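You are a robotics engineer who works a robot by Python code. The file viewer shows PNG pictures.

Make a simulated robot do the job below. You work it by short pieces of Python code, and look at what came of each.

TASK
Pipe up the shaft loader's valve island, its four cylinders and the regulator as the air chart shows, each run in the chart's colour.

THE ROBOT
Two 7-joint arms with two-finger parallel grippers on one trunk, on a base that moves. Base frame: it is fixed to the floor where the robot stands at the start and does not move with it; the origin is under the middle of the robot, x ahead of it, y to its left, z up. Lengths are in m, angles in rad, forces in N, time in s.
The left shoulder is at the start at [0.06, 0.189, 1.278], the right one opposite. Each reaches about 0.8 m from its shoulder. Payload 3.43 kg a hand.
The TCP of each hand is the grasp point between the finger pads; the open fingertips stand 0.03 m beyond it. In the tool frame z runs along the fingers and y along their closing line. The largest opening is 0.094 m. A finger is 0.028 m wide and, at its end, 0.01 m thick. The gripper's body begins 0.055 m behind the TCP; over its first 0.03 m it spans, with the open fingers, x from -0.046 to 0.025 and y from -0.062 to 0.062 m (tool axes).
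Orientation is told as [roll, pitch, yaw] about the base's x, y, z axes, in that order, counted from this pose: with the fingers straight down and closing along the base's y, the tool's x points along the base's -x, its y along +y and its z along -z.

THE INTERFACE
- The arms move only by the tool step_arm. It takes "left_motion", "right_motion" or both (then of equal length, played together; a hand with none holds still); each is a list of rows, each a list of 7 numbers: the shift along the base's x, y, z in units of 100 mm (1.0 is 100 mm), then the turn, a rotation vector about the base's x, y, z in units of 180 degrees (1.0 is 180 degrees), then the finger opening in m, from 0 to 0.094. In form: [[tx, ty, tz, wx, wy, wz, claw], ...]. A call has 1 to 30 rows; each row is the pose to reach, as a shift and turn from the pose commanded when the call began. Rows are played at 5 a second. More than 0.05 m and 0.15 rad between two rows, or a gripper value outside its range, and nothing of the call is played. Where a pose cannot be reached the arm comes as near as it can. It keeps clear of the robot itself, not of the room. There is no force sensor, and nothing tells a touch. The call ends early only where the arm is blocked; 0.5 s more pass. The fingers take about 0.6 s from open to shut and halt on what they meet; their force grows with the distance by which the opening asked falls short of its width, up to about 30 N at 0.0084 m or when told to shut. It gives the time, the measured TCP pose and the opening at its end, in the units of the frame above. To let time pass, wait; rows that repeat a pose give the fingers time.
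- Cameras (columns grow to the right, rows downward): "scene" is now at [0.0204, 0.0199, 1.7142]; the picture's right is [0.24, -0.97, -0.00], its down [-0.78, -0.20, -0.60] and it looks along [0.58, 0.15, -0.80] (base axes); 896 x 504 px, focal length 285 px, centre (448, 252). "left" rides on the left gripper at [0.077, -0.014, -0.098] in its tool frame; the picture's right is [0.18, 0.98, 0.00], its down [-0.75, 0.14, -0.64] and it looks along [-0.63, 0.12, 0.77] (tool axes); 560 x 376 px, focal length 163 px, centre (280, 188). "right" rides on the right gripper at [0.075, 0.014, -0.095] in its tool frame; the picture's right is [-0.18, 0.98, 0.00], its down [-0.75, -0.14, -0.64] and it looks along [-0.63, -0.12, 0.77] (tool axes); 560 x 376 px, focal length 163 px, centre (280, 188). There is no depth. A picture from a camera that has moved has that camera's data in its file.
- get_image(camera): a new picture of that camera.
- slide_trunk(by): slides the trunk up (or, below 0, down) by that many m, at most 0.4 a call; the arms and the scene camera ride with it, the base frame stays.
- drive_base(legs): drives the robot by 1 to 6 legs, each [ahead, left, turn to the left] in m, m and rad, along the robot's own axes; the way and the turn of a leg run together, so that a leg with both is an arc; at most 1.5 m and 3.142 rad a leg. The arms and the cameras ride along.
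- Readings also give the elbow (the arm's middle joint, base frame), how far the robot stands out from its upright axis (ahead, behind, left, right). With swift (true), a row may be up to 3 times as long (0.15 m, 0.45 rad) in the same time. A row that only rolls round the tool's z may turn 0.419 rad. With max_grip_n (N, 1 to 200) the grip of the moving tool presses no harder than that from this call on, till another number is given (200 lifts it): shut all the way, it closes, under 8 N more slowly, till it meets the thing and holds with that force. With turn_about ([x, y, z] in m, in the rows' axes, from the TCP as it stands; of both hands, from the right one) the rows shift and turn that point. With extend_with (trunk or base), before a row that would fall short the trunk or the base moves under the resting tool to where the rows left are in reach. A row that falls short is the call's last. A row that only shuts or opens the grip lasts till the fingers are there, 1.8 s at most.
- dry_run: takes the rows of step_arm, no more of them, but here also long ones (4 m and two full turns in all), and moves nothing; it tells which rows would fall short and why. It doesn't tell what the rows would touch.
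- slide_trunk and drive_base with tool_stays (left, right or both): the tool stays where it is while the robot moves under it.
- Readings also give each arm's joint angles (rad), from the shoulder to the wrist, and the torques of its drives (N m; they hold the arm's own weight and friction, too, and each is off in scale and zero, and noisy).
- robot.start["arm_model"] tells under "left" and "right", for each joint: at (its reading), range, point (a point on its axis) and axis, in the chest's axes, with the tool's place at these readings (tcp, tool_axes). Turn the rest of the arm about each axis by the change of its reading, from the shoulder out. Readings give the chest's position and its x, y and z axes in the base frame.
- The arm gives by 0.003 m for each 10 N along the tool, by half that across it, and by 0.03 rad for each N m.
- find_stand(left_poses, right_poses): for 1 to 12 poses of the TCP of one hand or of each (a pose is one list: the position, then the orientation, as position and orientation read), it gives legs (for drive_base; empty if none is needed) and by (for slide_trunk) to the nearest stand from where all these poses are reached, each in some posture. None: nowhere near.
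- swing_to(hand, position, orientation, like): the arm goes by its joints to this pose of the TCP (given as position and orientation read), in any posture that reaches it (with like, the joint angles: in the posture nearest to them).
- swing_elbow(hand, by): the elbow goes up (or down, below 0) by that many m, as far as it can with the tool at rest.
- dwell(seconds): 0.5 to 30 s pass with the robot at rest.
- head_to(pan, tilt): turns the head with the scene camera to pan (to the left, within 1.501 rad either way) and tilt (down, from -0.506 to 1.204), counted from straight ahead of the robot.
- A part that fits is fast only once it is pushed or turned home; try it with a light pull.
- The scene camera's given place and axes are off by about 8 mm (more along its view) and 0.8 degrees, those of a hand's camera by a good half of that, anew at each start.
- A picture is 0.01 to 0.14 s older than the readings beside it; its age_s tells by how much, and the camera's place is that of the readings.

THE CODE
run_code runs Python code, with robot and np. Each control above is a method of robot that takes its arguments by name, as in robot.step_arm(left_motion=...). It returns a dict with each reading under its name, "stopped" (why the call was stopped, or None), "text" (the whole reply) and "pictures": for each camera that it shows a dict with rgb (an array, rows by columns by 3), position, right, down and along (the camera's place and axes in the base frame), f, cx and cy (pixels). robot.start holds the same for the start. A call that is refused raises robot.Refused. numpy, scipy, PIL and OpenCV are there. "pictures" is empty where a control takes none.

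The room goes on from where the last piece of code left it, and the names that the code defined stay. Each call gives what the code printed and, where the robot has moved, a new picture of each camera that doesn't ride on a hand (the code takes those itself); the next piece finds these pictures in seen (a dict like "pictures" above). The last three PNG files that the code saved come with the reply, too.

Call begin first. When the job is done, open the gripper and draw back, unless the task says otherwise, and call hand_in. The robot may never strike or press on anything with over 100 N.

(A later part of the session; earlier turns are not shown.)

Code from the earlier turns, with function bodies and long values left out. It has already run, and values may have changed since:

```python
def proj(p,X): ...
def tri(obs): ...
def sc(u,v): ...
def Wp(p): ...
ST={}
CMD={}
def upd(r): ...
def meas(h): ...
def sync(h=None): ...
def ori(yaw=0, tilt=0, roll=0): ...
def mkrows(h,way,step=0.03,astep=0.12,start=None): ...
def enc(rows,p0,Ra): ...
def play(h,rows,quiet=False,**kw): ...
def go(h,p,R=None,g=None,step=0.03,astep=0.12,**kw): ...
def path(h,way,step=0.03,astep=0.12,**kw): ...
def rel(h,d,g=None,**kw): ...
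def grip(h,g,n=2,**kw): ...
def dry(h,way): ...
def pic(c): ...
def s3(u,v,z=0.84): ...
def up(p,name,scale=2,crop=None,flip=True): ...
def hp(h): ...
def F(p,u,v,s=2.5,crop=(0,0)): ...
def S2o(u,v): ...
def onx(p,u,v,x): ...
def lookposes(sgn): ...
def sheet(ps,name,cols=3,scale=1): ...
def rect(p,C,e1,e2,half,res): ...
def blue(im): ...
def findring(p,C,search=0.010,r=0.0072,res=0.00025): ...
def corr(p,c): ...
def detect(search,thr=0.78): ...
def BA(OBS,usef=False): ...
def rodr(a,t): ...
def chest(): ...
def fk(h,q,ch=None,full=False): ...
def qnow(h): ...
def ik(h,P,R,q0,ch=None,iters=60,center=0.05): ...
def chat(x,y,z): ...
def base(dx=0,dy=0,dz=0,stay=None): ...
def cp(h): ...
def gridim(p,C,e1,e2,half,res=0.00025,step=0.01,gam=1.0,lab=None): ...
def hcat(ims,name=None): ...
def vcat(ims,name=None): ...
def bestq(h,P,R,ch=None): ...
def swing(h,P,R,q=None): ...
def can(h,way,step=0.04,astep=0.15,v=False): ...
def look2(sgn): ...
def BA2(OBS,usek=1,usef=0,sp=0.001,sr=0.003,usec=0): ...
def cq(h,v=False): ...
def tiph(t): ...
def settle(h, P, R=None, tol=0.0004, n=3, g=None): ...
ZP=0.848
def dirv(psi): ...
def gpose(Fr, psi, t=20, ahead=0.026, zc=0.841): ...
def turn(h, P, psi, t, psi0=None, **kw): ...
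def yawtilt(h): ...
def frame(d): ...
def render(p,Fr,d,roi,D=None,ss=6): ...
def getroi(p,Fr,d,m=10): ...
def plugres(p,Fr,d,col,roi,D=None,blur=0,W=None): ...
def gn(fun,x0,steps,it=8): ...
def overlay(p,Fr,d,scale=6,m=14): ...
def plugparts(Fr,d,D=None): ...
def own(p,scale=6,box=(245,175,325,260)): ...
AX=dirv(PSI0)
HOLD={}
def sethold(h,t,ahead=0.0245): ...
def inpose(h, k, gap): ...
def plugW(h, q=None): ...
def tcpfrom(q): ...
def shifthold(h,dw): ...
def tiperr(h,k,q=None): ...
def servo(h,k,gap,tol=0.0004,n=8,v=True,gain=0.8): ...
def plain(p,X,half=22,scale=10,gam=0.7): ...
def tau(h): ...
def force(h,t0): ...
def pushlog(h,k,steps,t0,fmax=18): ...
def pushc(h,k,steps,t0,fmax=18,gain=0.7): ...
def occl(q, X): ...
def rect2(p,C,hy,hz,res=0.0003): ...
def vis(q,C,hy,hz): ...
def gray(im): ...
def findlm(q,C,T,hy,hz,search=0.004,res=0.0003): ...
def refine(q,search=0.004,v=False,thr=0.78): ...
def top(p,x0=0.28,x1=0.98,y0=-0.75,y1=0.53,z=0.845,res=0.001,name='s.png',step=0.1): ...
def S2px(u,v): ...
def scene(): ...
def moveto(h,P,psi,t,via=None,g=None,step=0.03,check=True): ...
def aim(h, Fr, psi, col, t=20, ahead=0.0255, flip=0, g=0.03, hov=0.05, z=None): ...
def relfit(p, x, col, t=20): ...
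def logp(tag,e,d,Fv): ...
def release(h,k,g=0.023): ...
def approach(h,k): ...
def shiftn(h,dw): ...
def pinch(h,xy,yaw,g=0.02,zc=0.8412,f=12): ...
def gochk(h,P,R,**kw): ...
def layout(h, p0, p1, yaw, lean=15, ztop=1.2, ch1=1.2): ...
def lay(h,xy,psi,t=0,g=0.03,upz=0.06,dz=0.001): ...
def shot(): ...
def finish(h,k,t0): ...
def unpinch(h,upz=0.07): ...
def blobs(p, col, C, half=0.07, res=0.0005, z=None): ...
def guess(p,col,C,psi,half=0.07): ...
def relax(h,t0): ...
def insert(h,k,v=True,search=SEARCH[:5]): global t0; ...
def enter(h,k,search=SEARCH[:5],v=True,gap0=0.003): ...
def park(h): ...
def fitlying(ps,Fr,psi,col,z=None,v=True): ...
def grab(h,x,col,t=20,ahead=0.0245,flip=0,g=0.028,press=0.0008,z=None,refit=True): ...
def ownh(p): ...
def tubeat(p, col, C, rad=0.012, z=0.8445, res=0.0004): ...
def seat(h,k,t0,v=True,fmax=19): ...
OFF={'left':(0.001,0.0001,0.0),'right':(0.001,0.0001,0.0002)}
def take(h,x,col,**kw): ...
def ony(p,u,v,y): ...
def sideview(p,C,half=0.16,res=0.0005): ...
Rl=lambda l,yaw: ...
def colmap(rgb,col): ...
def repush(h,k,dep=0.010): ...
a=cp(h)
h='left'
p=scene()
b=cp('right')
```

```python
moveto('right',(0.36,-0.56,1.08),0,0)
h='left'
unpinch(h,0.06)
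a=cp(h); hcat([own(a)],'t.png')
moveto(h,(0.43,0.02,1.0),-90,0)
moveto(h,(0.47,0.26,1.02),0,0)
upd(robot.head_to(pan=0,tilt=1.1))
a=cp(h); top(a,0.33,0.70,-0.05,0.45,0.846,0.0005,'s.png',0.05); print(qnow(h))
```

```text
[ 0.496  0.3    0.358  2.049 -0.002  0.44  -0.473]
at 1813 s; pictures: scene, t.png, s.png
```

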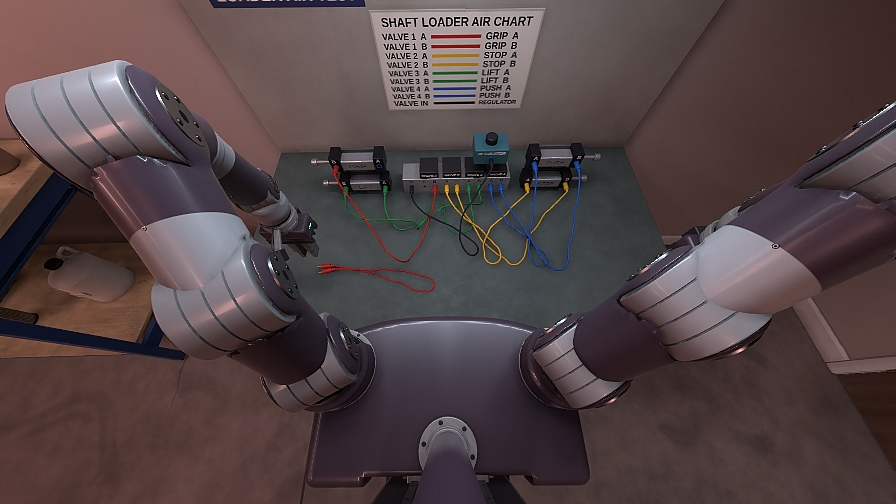

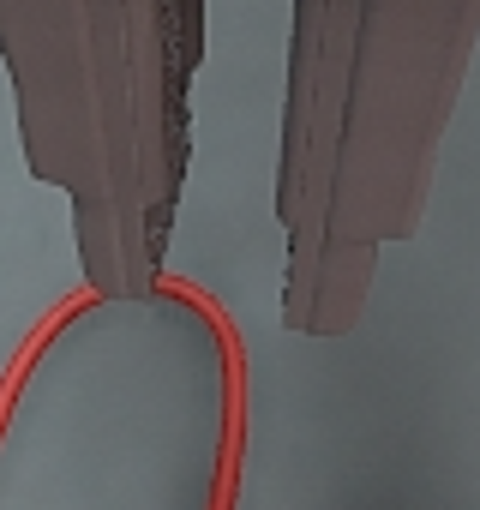

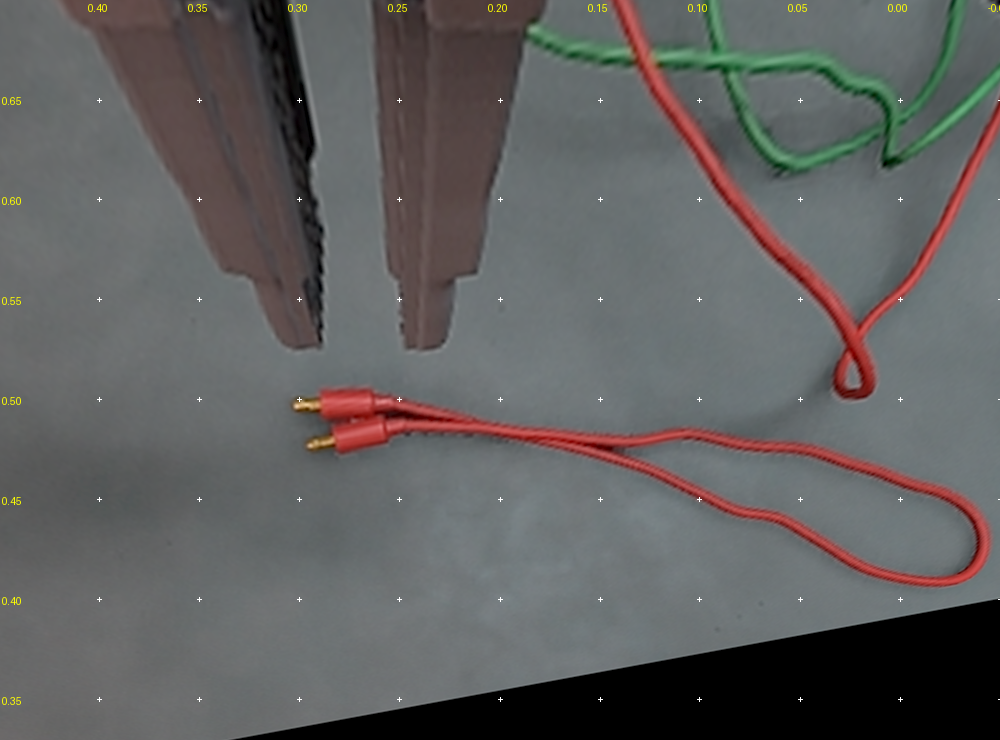

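```python
h='left'
moveto(h,(0.497,0.31,0.95),93,0,g=0.011)
moveto(h,(0.497,0.315,0.905),93,0,step=0.012)
a=cp(h); top(a,0.45,0.54,0.23,0.34,0.848,0.00012,'s.png',0.01); print(tcpfrom(a)[0],meas(h)[0],qnow(h))
```

```text
[0.4978 0.3137 0.9062] [0.4973 0.3136 0.9056] [0.6   0.695 0.419 1.744 0.002 0.288 1.047]
at 1818 s; pictures: scene, s.png
```

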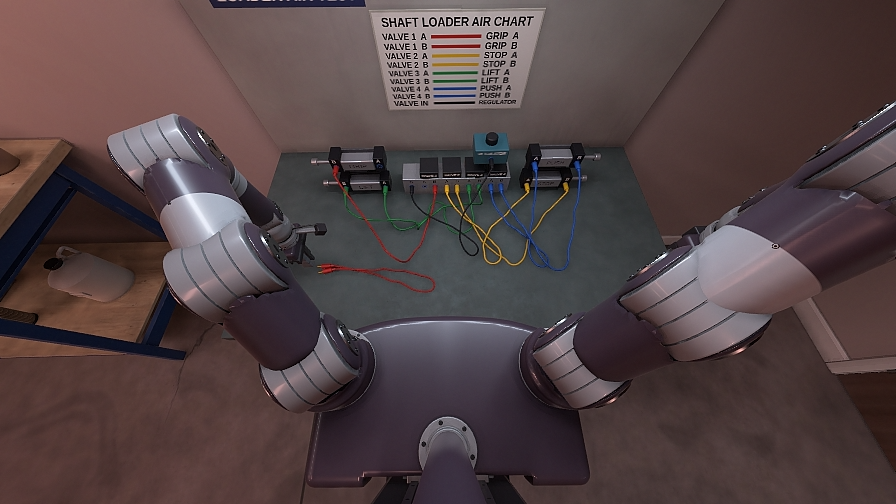

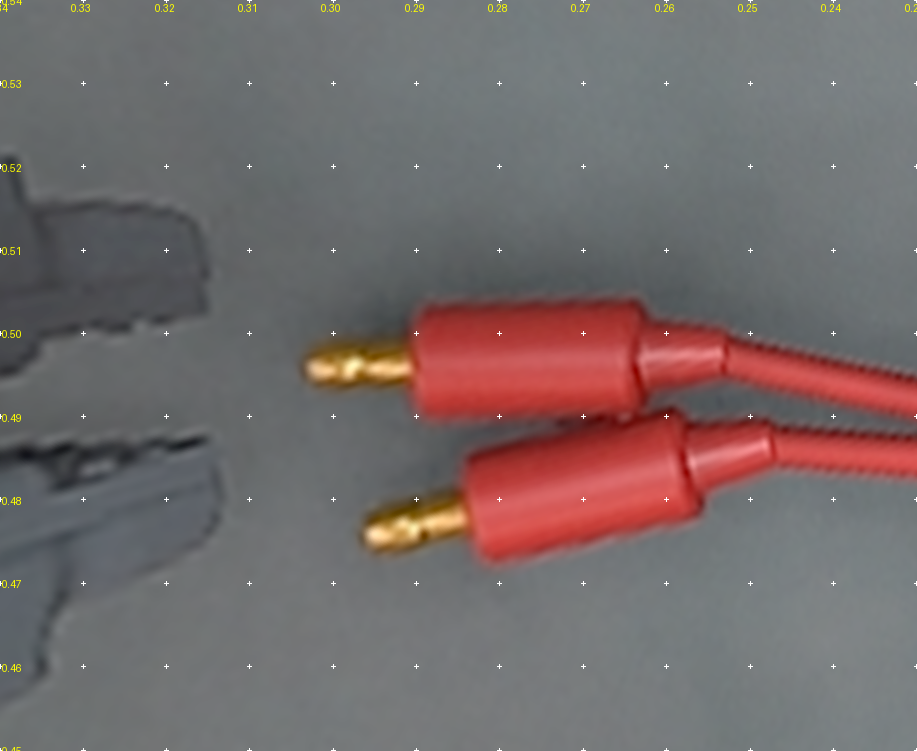

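```python
h='left'
e=tcpfrom(a)[0]-CMD[h][0]
go(h,np.array([0.4965,0.3068,0.886])-e*[1,1,0],None,step=0.008,quiet=True)
a=cp(h); d=np.array([0.4965,0.3068,0])-tcpfrom(a)[0]*[1,1,0]; print(d)
rel(h,d*0.8+[0,0,-0.0135],step=0.005,quiet=True); a1=cp(h); print(meas(h)[0])
grip(h,0.0,4,quiet=True,max_grip_n=8); print(ST['left_finger_gap']); a2=cp(h)
if 0.003<ST['left_finger_gap']<0.007:
    moveto(h,CMD[h][0]+[0.065,0.005,0.001],78,0,step=0.006); a3=cp(h)
    grip(h,0.009,3,max_grip_n=200,quiet=True); grip(h,0.018,2,quiet=True); rel(h,(0,0,0.07),step=0.015,quiet=True)
    hcat([own(a1),own(a2),own(a3)],'t.png')
    moveto(h,(0.52,0.30,1.0),80,0,g=0.028)
a=cp(h); top(a,0.38,0.66,0.1,0.42,0.848,0.0004,'s.png',0.02)
```

```text
[-0.0012 -0.001   0.    ]
[0.4951 0.305  0.8728]
0.005
at 1828 s; pictures: scene, t.png, s.png
```

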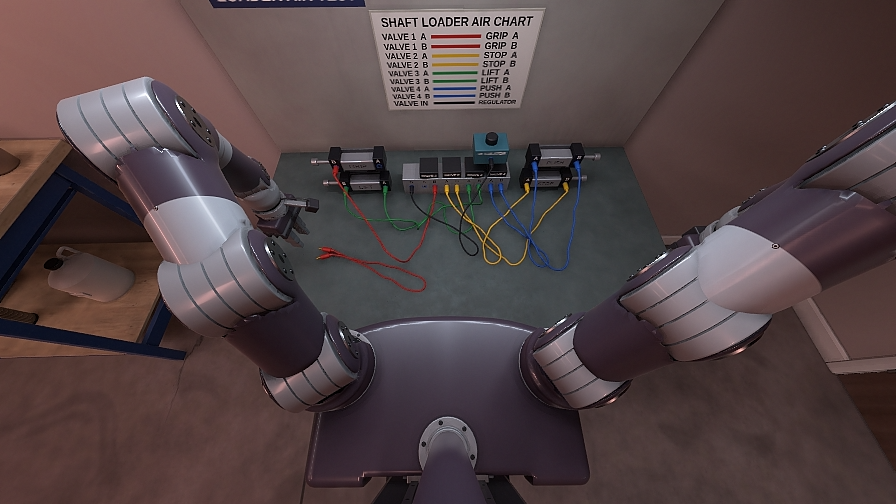

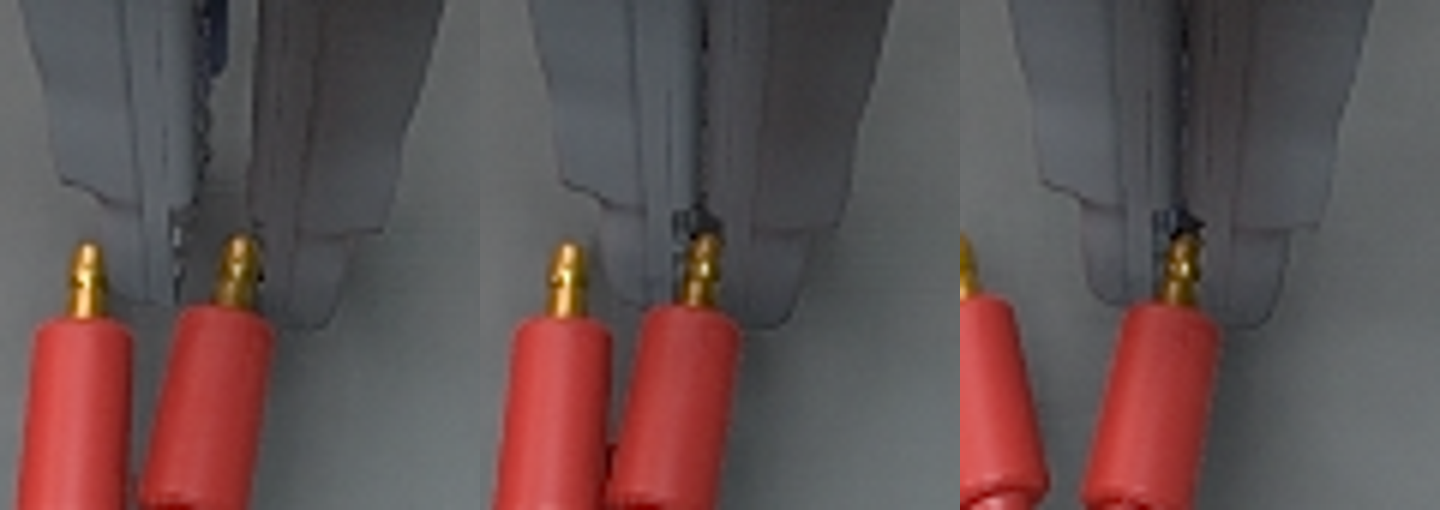

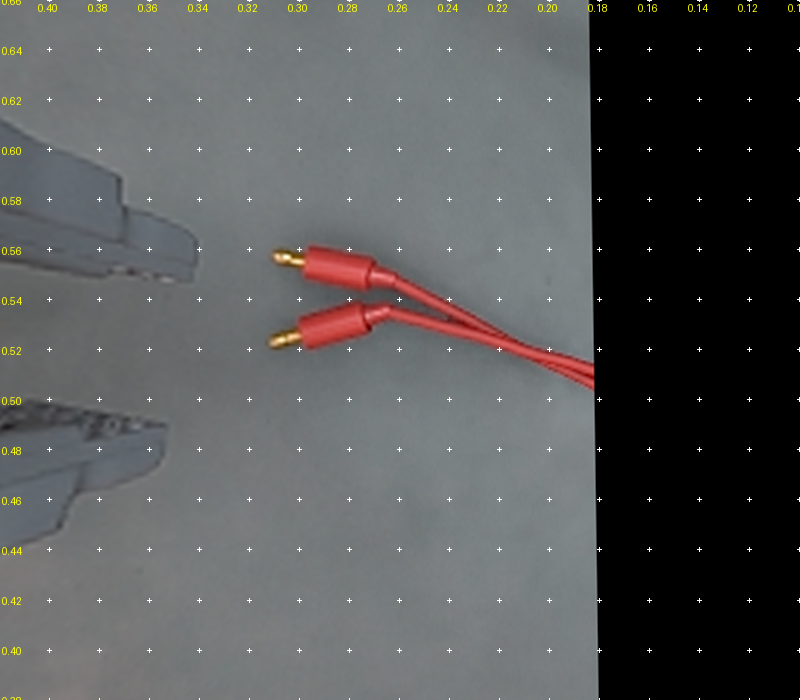

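```python
h='left'
x,a=aim(h,(0.526,0.299),106,'red',g=0.019,ahead=0.0)
o=overlay(a,np.r_[x[:2],ZP],dirv(x[2]),6,30); o.save('t.png'); print(qnow(h))
```

```text
fit [  0.5267   0.2984 105.4535] rms 0.064
[ 0.344  0.609  0.574  1.614 -0.85   0.471  2.323]
at 1830 s; pictures: scene, t.png
```

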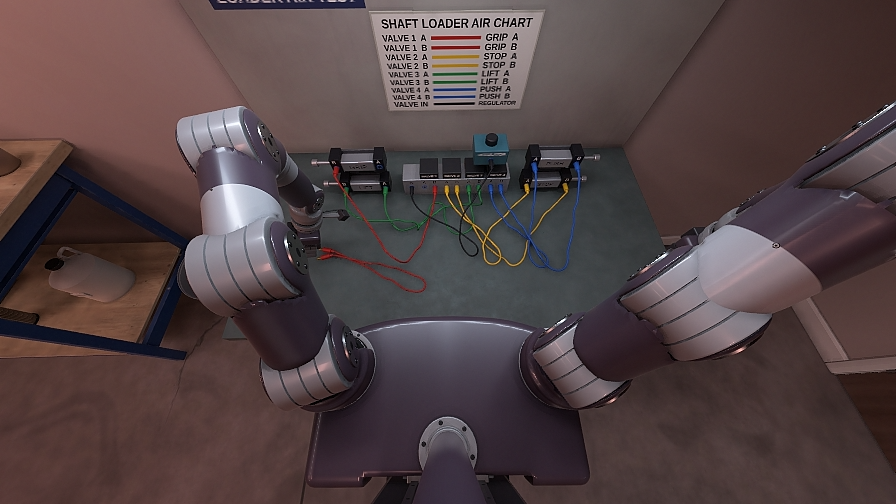

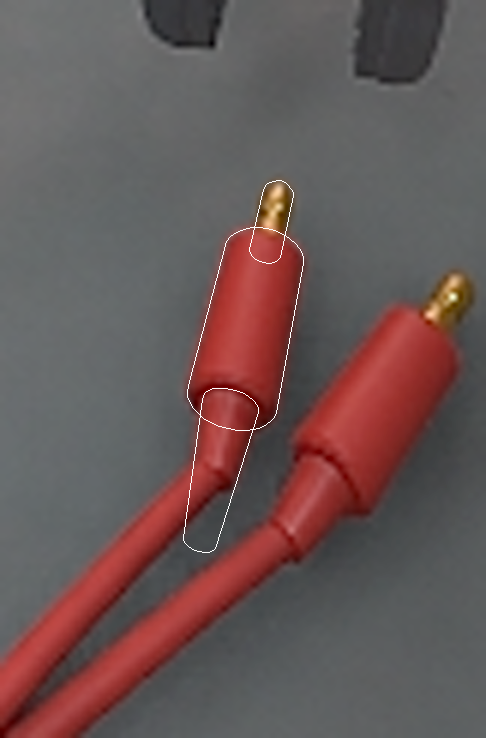

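```python
h='left'; g=0.019
def gp(x,ah): return gpose(x[:2],x[2],20,ah,zc=0.8403)
P,R=gp(x,-0.005)
gochk(h,P+[0,0,0.02],R,step=0.012)
a=cp(h); x=fitlying([a],x[:2],x[2],'red'); P,R=gp(x,-0.005)
dv=(P-tcpfrom(a)[0])*[1,1,0]; print(dv)
rel(h,dv*0.8+[0,0,-0.018],step=0.006,quiet=True); a1=cp(h); print((tcpfrom(a1)[0]-P)*1000,(meas(h)[0]-P)*1000)
rel(h,-dirv(x[2])*0.0295,step=0.003,quiet=True)
a2=cp(h); x3=fitlying([a2],x[:2],x[2],'red'); print('to go',(gp(x3,0.0245)[0]-tcpfrom(a2)[0])*1000)
hcat([own(a1),own(a2),overlay(a2,np.r_[x3[:2],ZP],dirv(x3[2]),6,20)],'t.png')
```

```text
fit [  0.5274   0.2966 105.3618] rms 0.065
[-0.     -0.0003 -0.    ]
[0.5707 0.7311 2.7704] [-0.8407 -0.6908  1.7209]
fit [  0.5289   0.2984 105.4958] rms 0.059
to go [-0.1409  0.2194 -2.5717]
at 1835 s; pictures: scene, t.png
```

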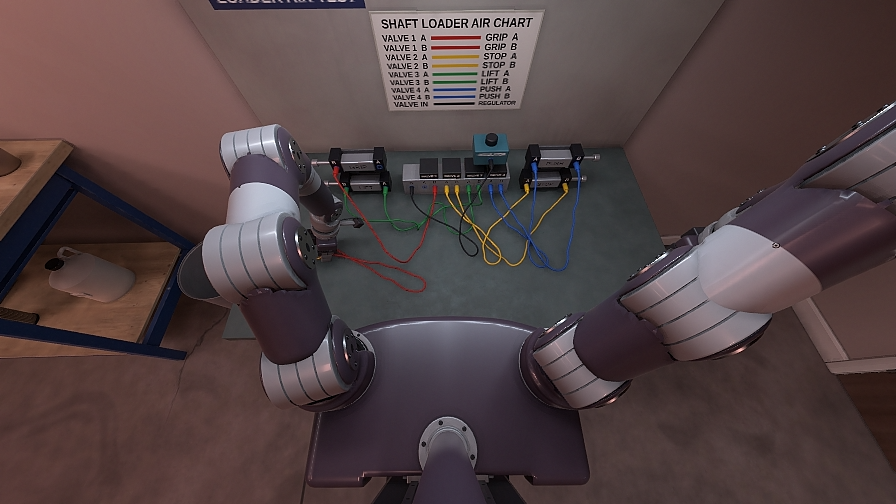

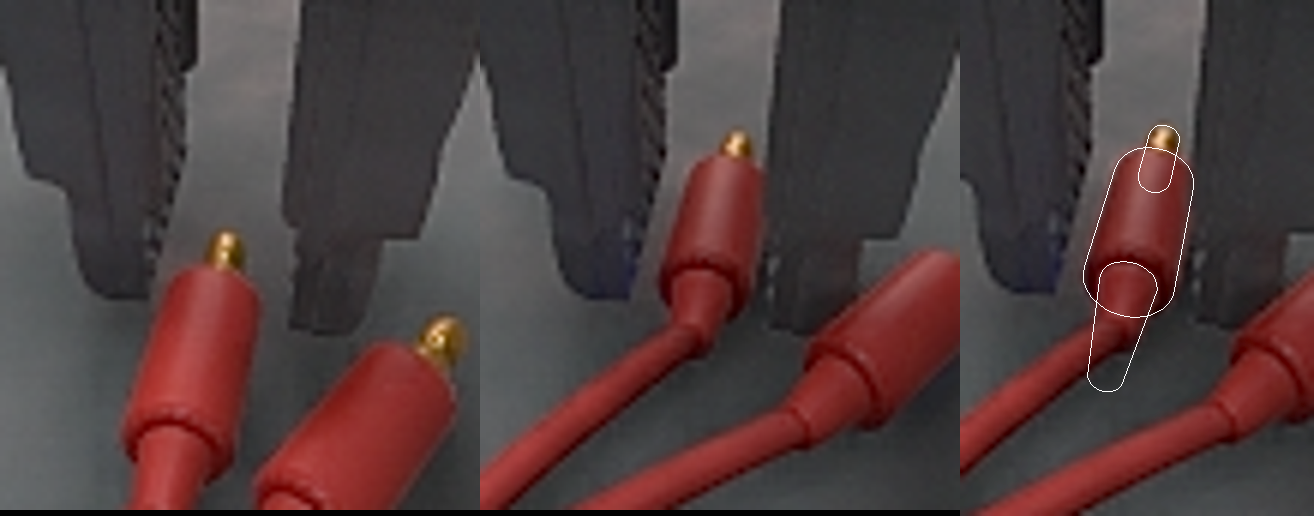

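```python
h='left'
P,R=gp(x3,0.0245); t0=tau(h); HOLD.pop(h,None)
p=CMD[h][0].copy(); p[2]=P[2]-0.0008
go(h,p,None,step=0.01,quiet=True)
for i in range(3):
    Fz=force(h,t0)[2]
    if Fz<-0.7 or meas(h)[0][2]<P[2]-0.0012: break
    rel(h,(0,0,-0.0007),quiet=True)
a3=cp(h); zz=meas(h)[0][2]-P[2]
grip(h,0.0,3,quiet=True); a4=cp(h)
print('grab dz',round(zz*1000,1),'Fz',round(Fz,1),'gap',ST[h+'_finger_gap'])
rel(h,(0,0,0.035),step=0.012,quiet=True); a5=cp(h); sethold(h,20)
rl=relfit(a3,x3,'red'); print(rl); shiftn(h,OFF[h]); shiftn(h,(np.clip(0.5*(rl[0]-0.025),-0.002,0.002),0,0))
hcat([own(a3),own(a4),own(a5)],'t.png')
if 0.011<ST[h+'_finger_gap']<0.0142:
    moveto(h,(0.53,0.22,1.0),70,8,step=0.015)
    moveto(h,(0.60,0.04,1.02),15,8,step=0.015)
    p=scene(); top(p,0.25,1.0,-0.3,0.55,0.848,0.0008,'s.png'); print(qnow(h))
```

```text
grab dz 0.2 Fz -1.3 gap 0.0125
(np.float64(0.025153426641810275), np.float64(-0.0001414636576147826), np.float64(0.027438822626947967))
[-0.185  0.546  0.208  1.81  -0.136  0.457  0.586]
at 1843 s; pictures: scene, t.png, s.png
```

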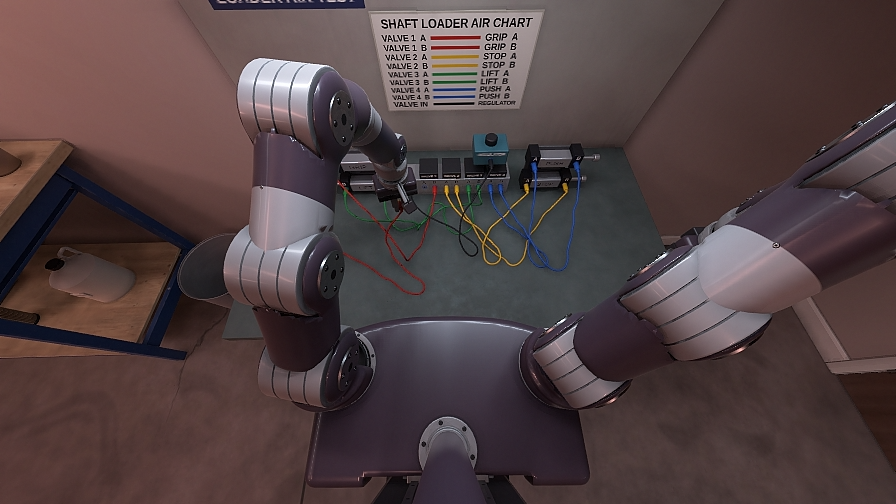

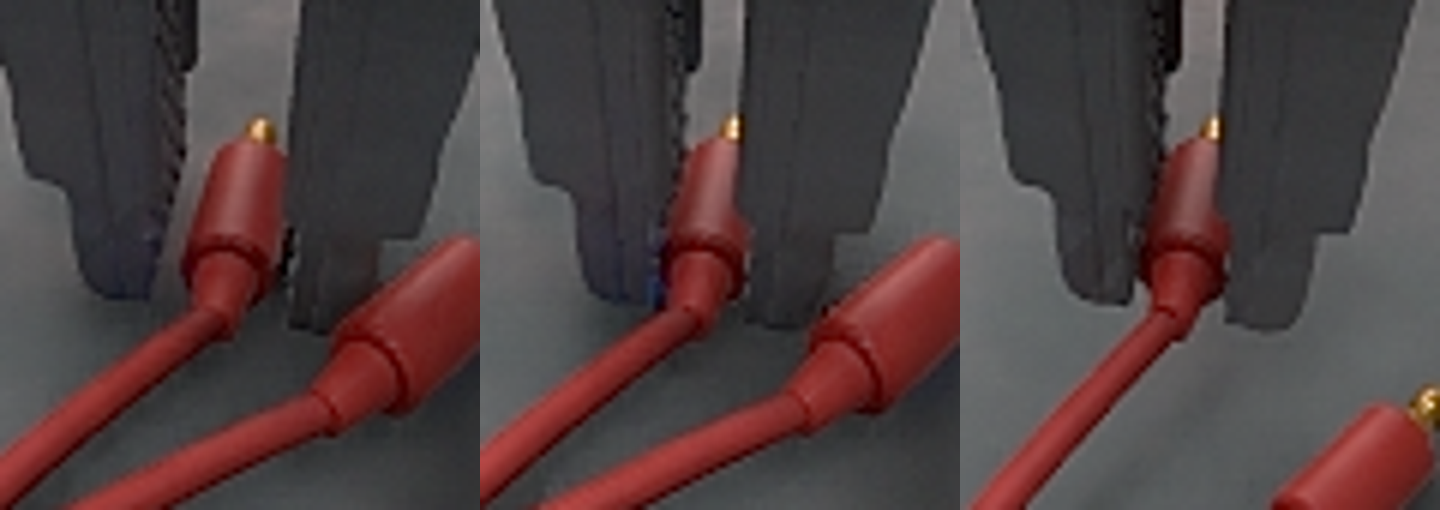

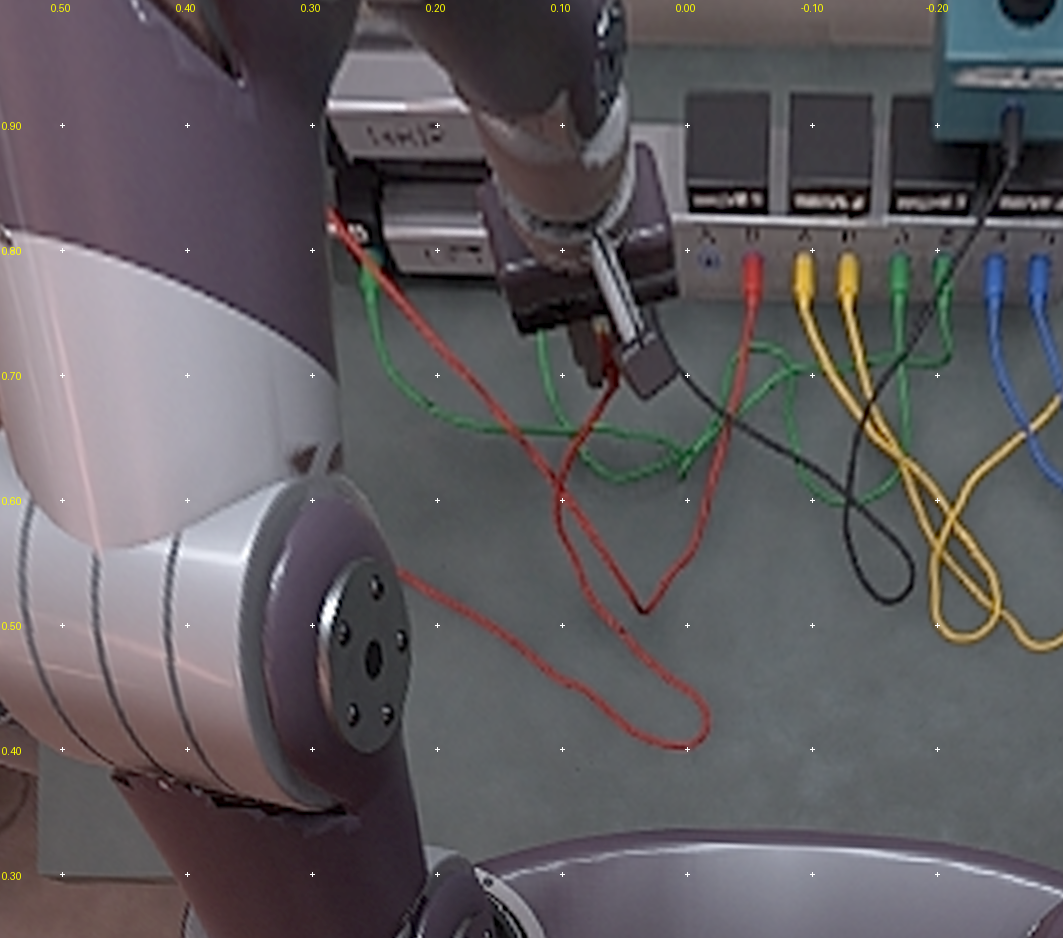

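```python
h='left'
base(dz=-0.03)
moveto(h,(0.68,-0.019,0.97),0,14,step=0.015)
P,R=inpose(h,'1A',0.012)
gochk(h,P+[-0.006,0,0.03],R,step=0.012)
print(can(h,[(P,R),(P+AX*0.035,R)],v=True))
gochk(h,P,R,step=0.01)
print(qnow(h),np.round(tiperr(h,'1A')[0]*1000,1))
a=cq(h,True); up(a,'a.png',2); hcat([own(a)],'t.png')
```

```text
chest [ 0.1234 -0.0749  1.1718]
True
[-0.257  0.974  0.141  1.414 -0.339  0.288  0.583] [-11.5  -1.4  -0.3]
marks ['t3B', 't4A', 'tLB', 'tGB', 'LIFT'] dpos mm [-0.1 -0.3  0.2] drot [ 0.8 -1.1 -0.4] res 0.6
at 1849 s; pictures: scene, a.png, t.png
```

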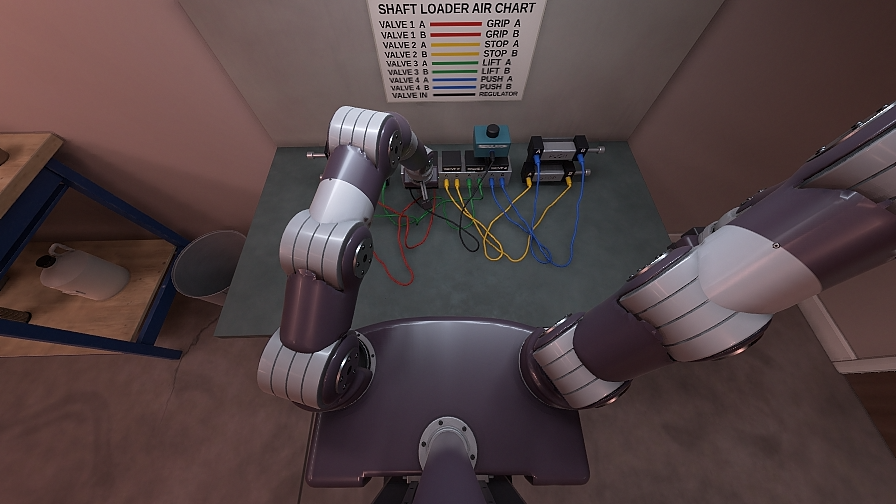

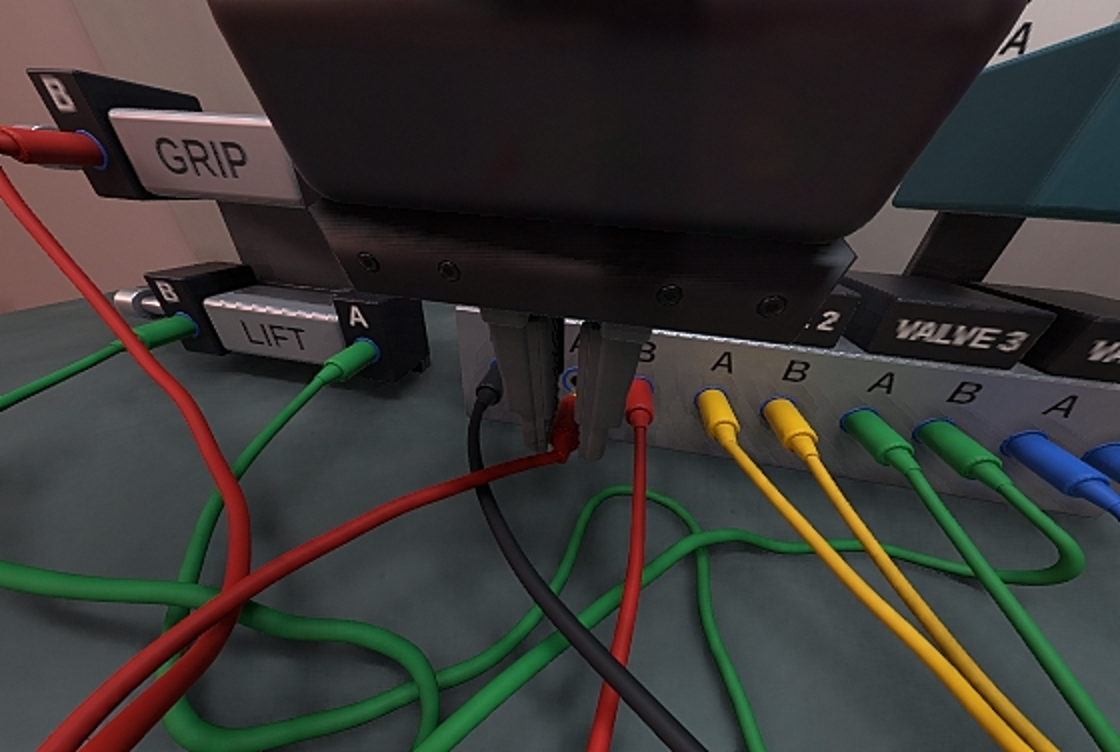

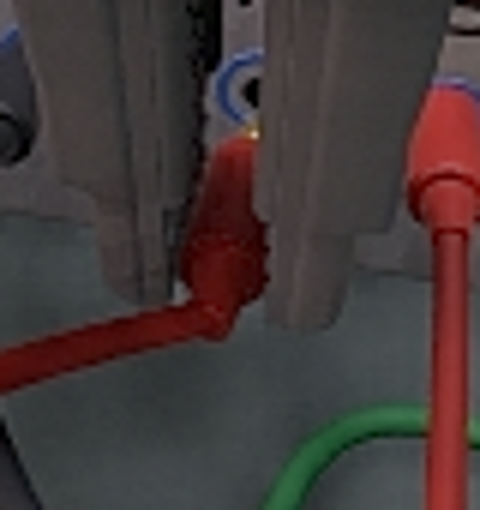

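```python
ok=insert('left','1A'); print(ok, qnow('left'))
```

```text
enter (-1.6 0.3 0.7|1) (-0.6 -0.6 0.9|1) (1.1 0.6 -0.6|0) (2.0 -0.5 -0.4|1) (2.7 0.3 -0.2|1) (4.1 -0.2 -0.2|3)
  push 4.4/3 6.4/3 7.9/4 8.7/6 9.7/9 10.3/11 13.5/9 14.4/11 14.4/14 14.4/19 side [2.8 0.6]
  pull 14.4/10 14.4/2 14.4/-6 hole at [ 0.1  -0.18] home True
True [-0.257  0.883  0.126  1.456 -0.281  0.351  0.524]
at 1865 s; pictures: scene, t.png
```

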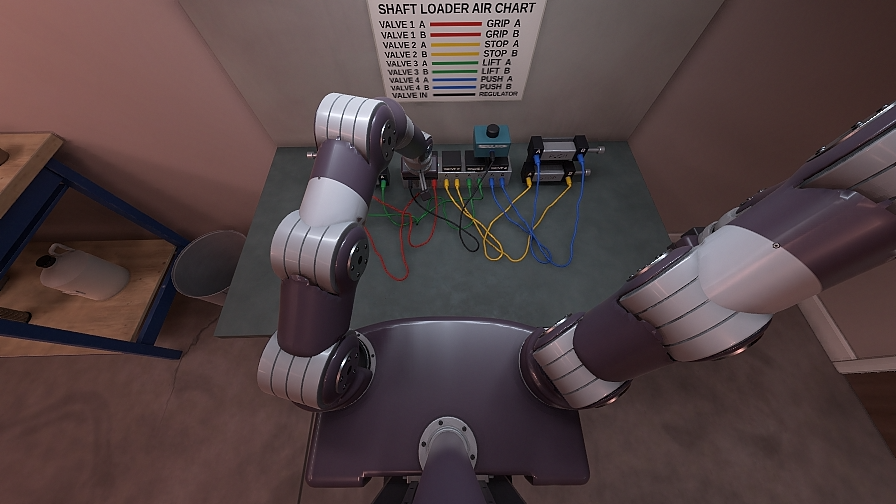

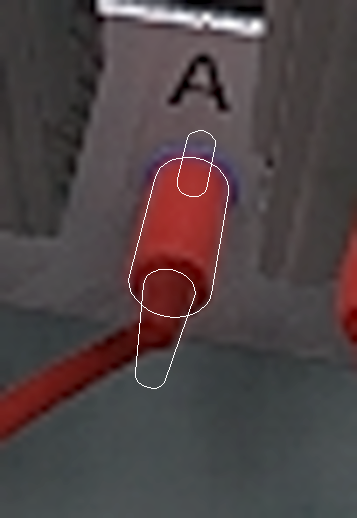

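```python
h='left'
moveto(h,(0.66,0.0,1.03),0,8)
moveto(h,(0.56,0.24,1.03),0,5)
a=cp(h); top(a,0.42,0.82,-0.02,0.45,0.846,0.0005,'s.png',0.05); print(qnow(h))
```

```text
[ 0.365  0.422  0.176  1.89   0.052  0.567 -0.379]
at 1869 s; pictures: scene, s.png
```

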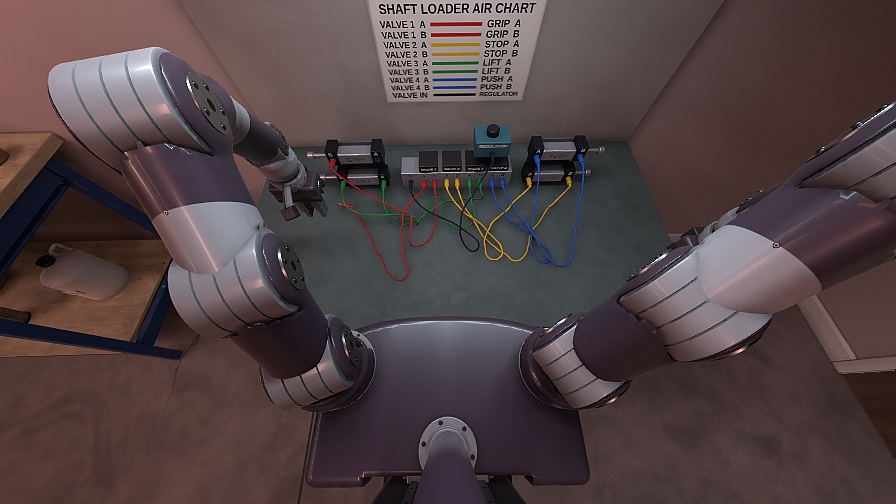

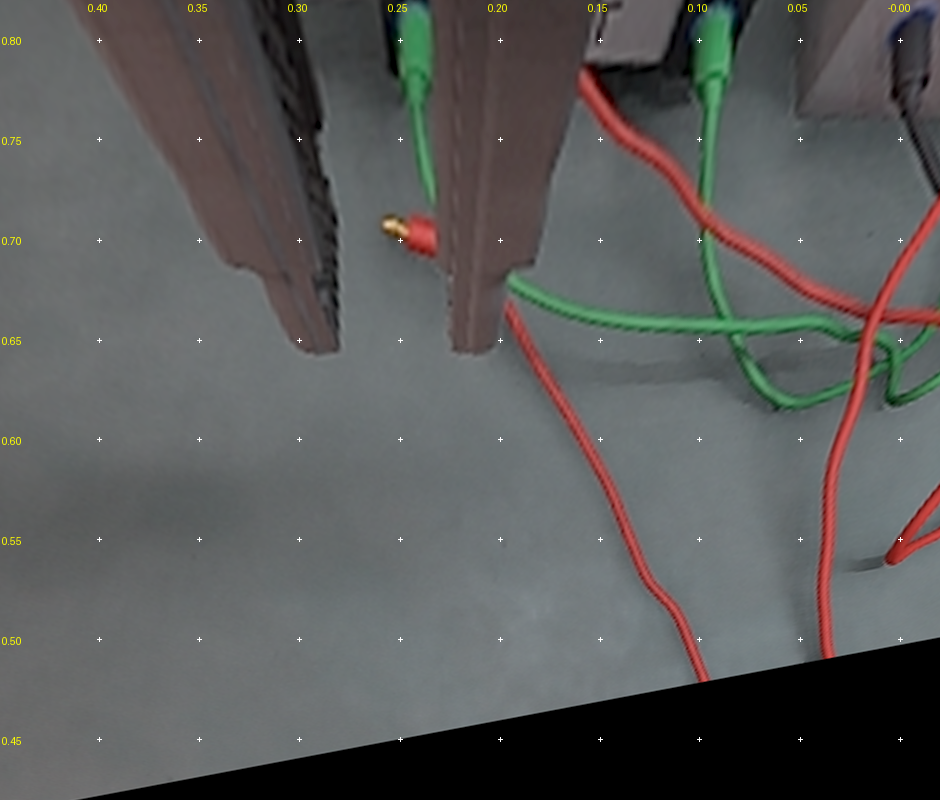

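```python
h='left'
moveto(h,(0.60,0.165,0.99),28,0,g=0.018)
a=cp(h); top(a,0.50,0.80,0.0,0.35,0.846,0.0004,'s.png',0.02); up(a,'a.png',2)
c,ang=tubeat(a,'red',np.array([0.585,0.152]))
```

```text
tube at [0.5855 0.1516] 29 thick [1.7 6.9]
at 1870 s; pictures: scene, s.png, a.png
```

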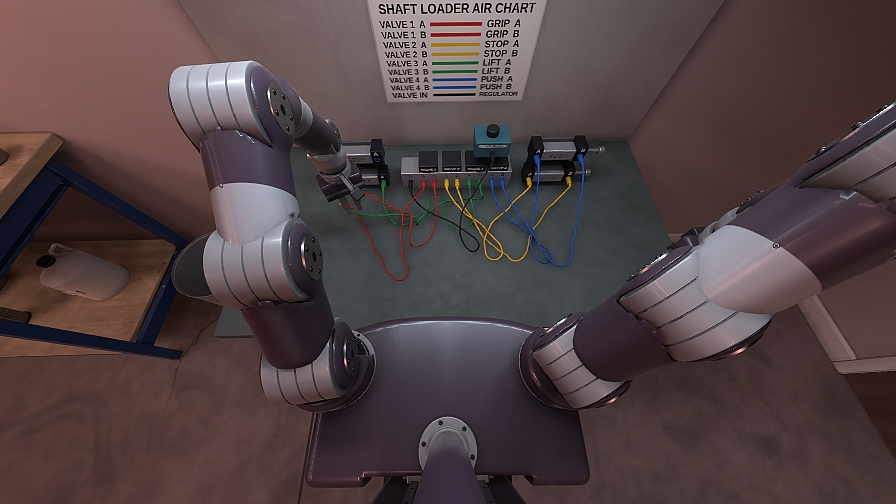

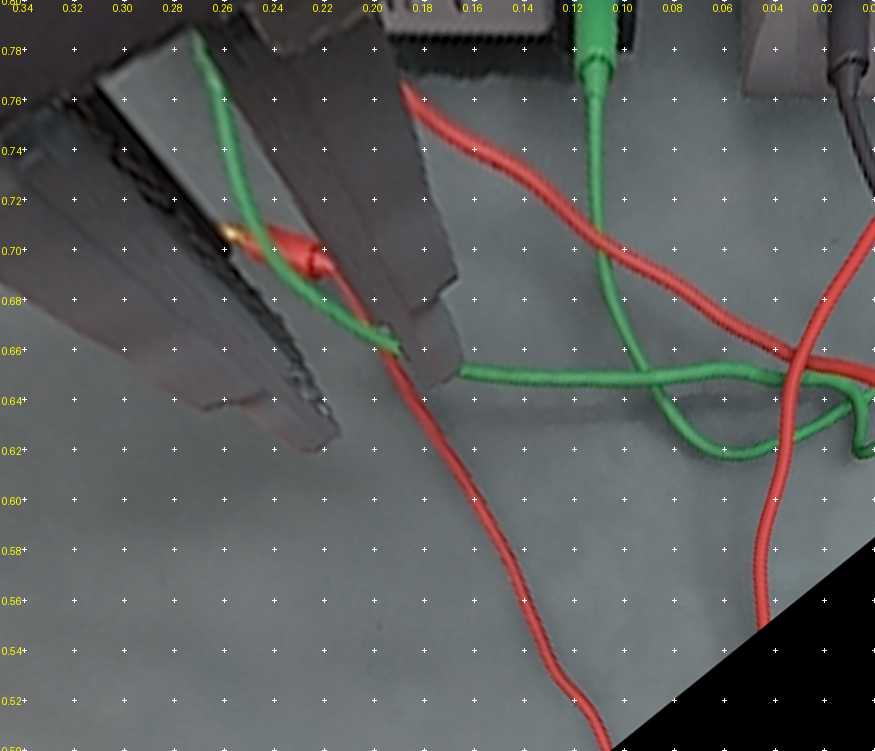

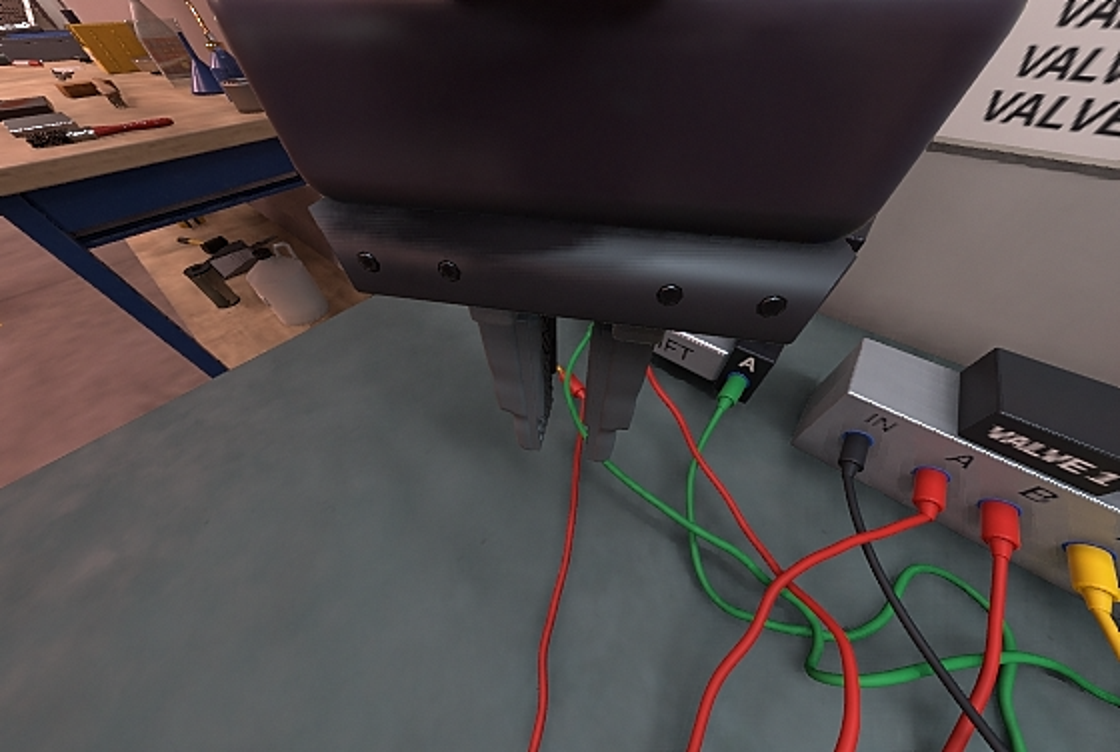

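```python
h='left'
c,ang=tubeat(a,'red',np.array([0.567,0.143]))
pinch(h,c,ang,g=0.018)
moveto(h,(0.50,0.125,0.876),ang,0,step=0.008)
moveto(h,(0.44,0.16,0.876),ang+12,0,step=0.008)
a=cp(h); up(a,'a.png',2)
unpinch(h,0.08)
moveto(h,(0.50,0.26,1.02),0,0,g=0.028)
a=cp(h); top(a,0.38,0.78,-0.02,0.45,0.846,0.0005,'s.png',0.05)
```

```text
tube at [0.567 0.143] 22 thick [1.7 6.9]
pinch gap 0.0044
at 1885 s; pictures: scene, a.png, s.png
```

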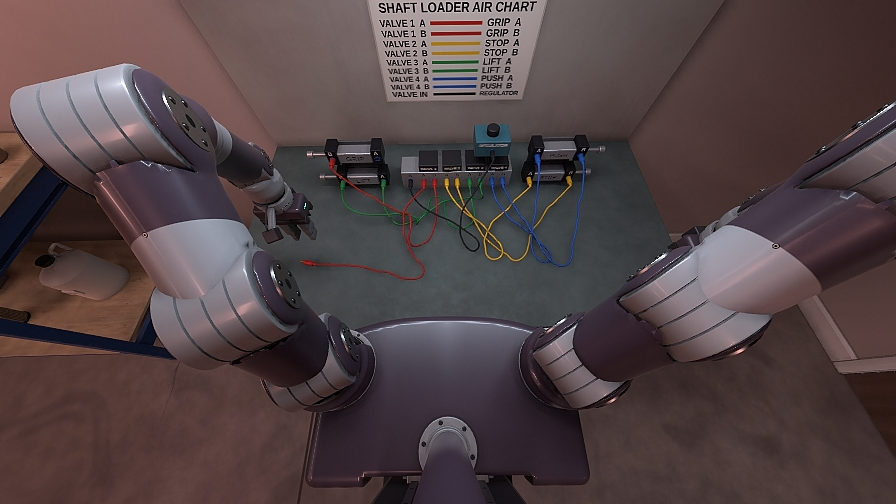

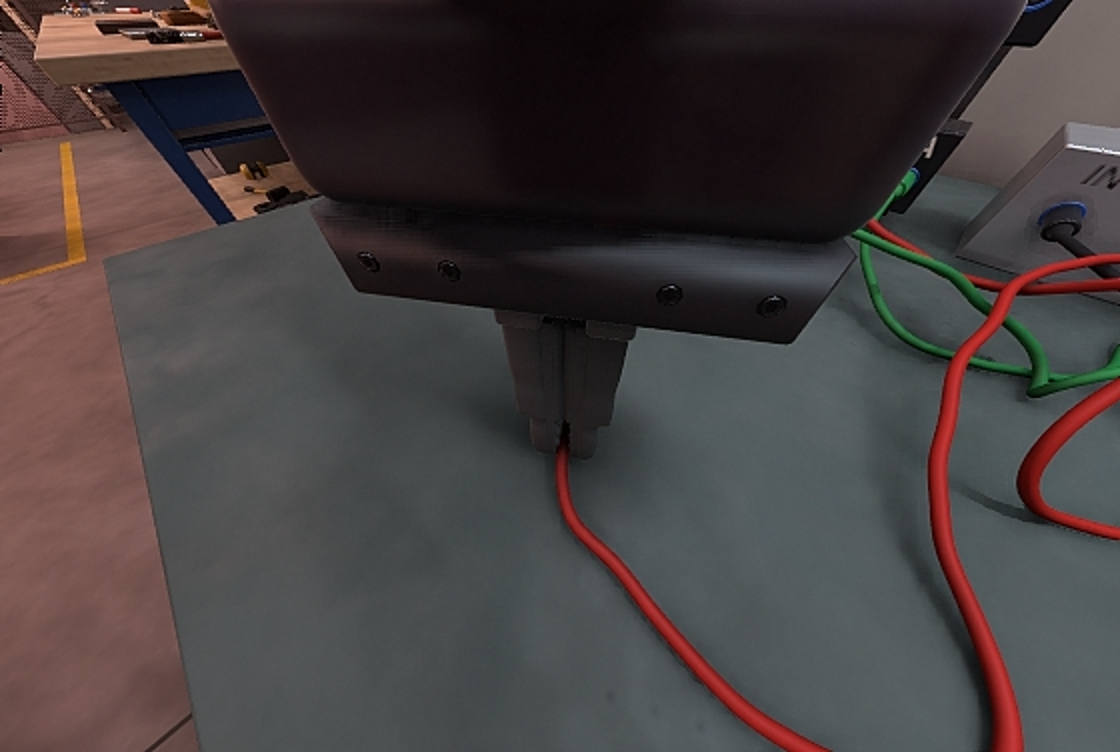

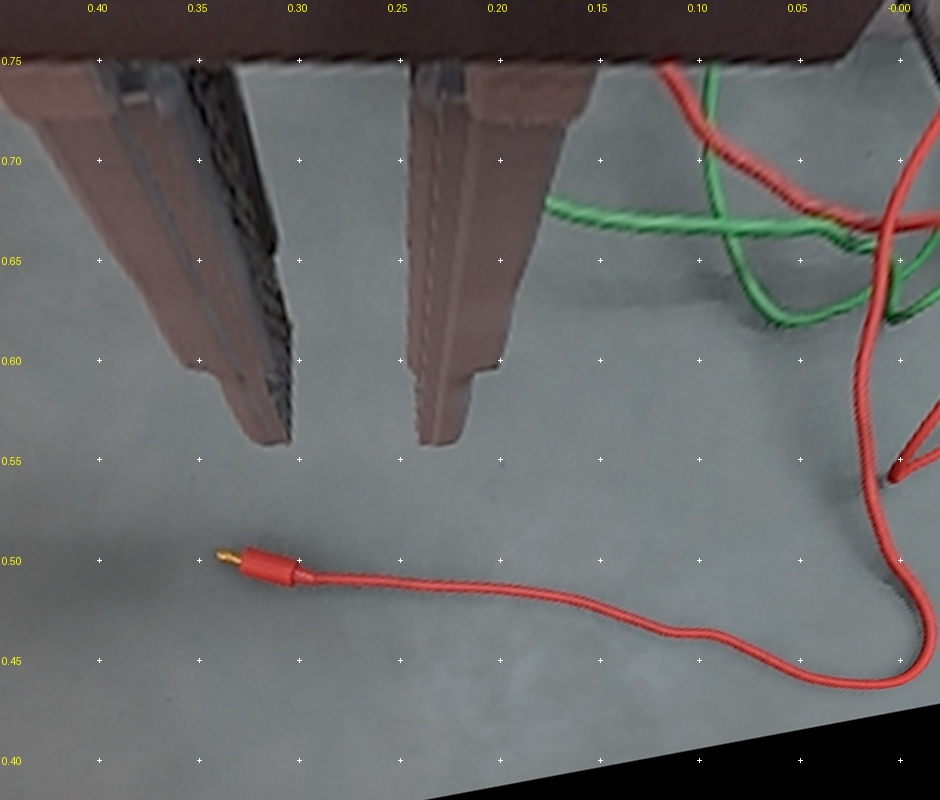

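```python
h='left'
moveto(h,(0.50,0.30,0.98),76,10,g=0.028)
x,a=aim(h,(0.500,0.328),76,'red')
r3=take(h,x,'red')
hcat([own(q) for q in r3],'t.png')
moveto(h,(0.53,0.25,1.0),45,8,step=0.015)
moveto(h,(0.62,0.13,1.05),0,12,step=0.015)
base(0.012,0,0.04)
moveto(h,(0.67,0.112,1.04),0,20,step=0.015)
approach(h,'GA')
a=cq(h,True); up(a,'a.png',2)
```

```text
fit [ 0.4989  0.3279 75.1618] rms 0.078
fit [ 0.4985  0.327  75.5181] rms 0.064
grab dz 0.3 Fz -1.7 gap 0.0122
rel [0.0251 0.0001 0.312 ]
chest [ 0.1361 -0.0754  1.2106]
q [ 0.03   0.73   0.229  1.55   0.031  0.279 -0.042] tip [-10.4   1.2  -1.4]
marks ['tIN', 't1A', 't1B', 't2A', 't2B', 'tLA', 'tLB', 'LIFT', 'V1', 'V2'] dpos mm [-0.1  0.4 -0.3] drot [-0.1  2.3  0.7] res 0.7
at 1903 s; pictures: scene, t.png, a.png
```

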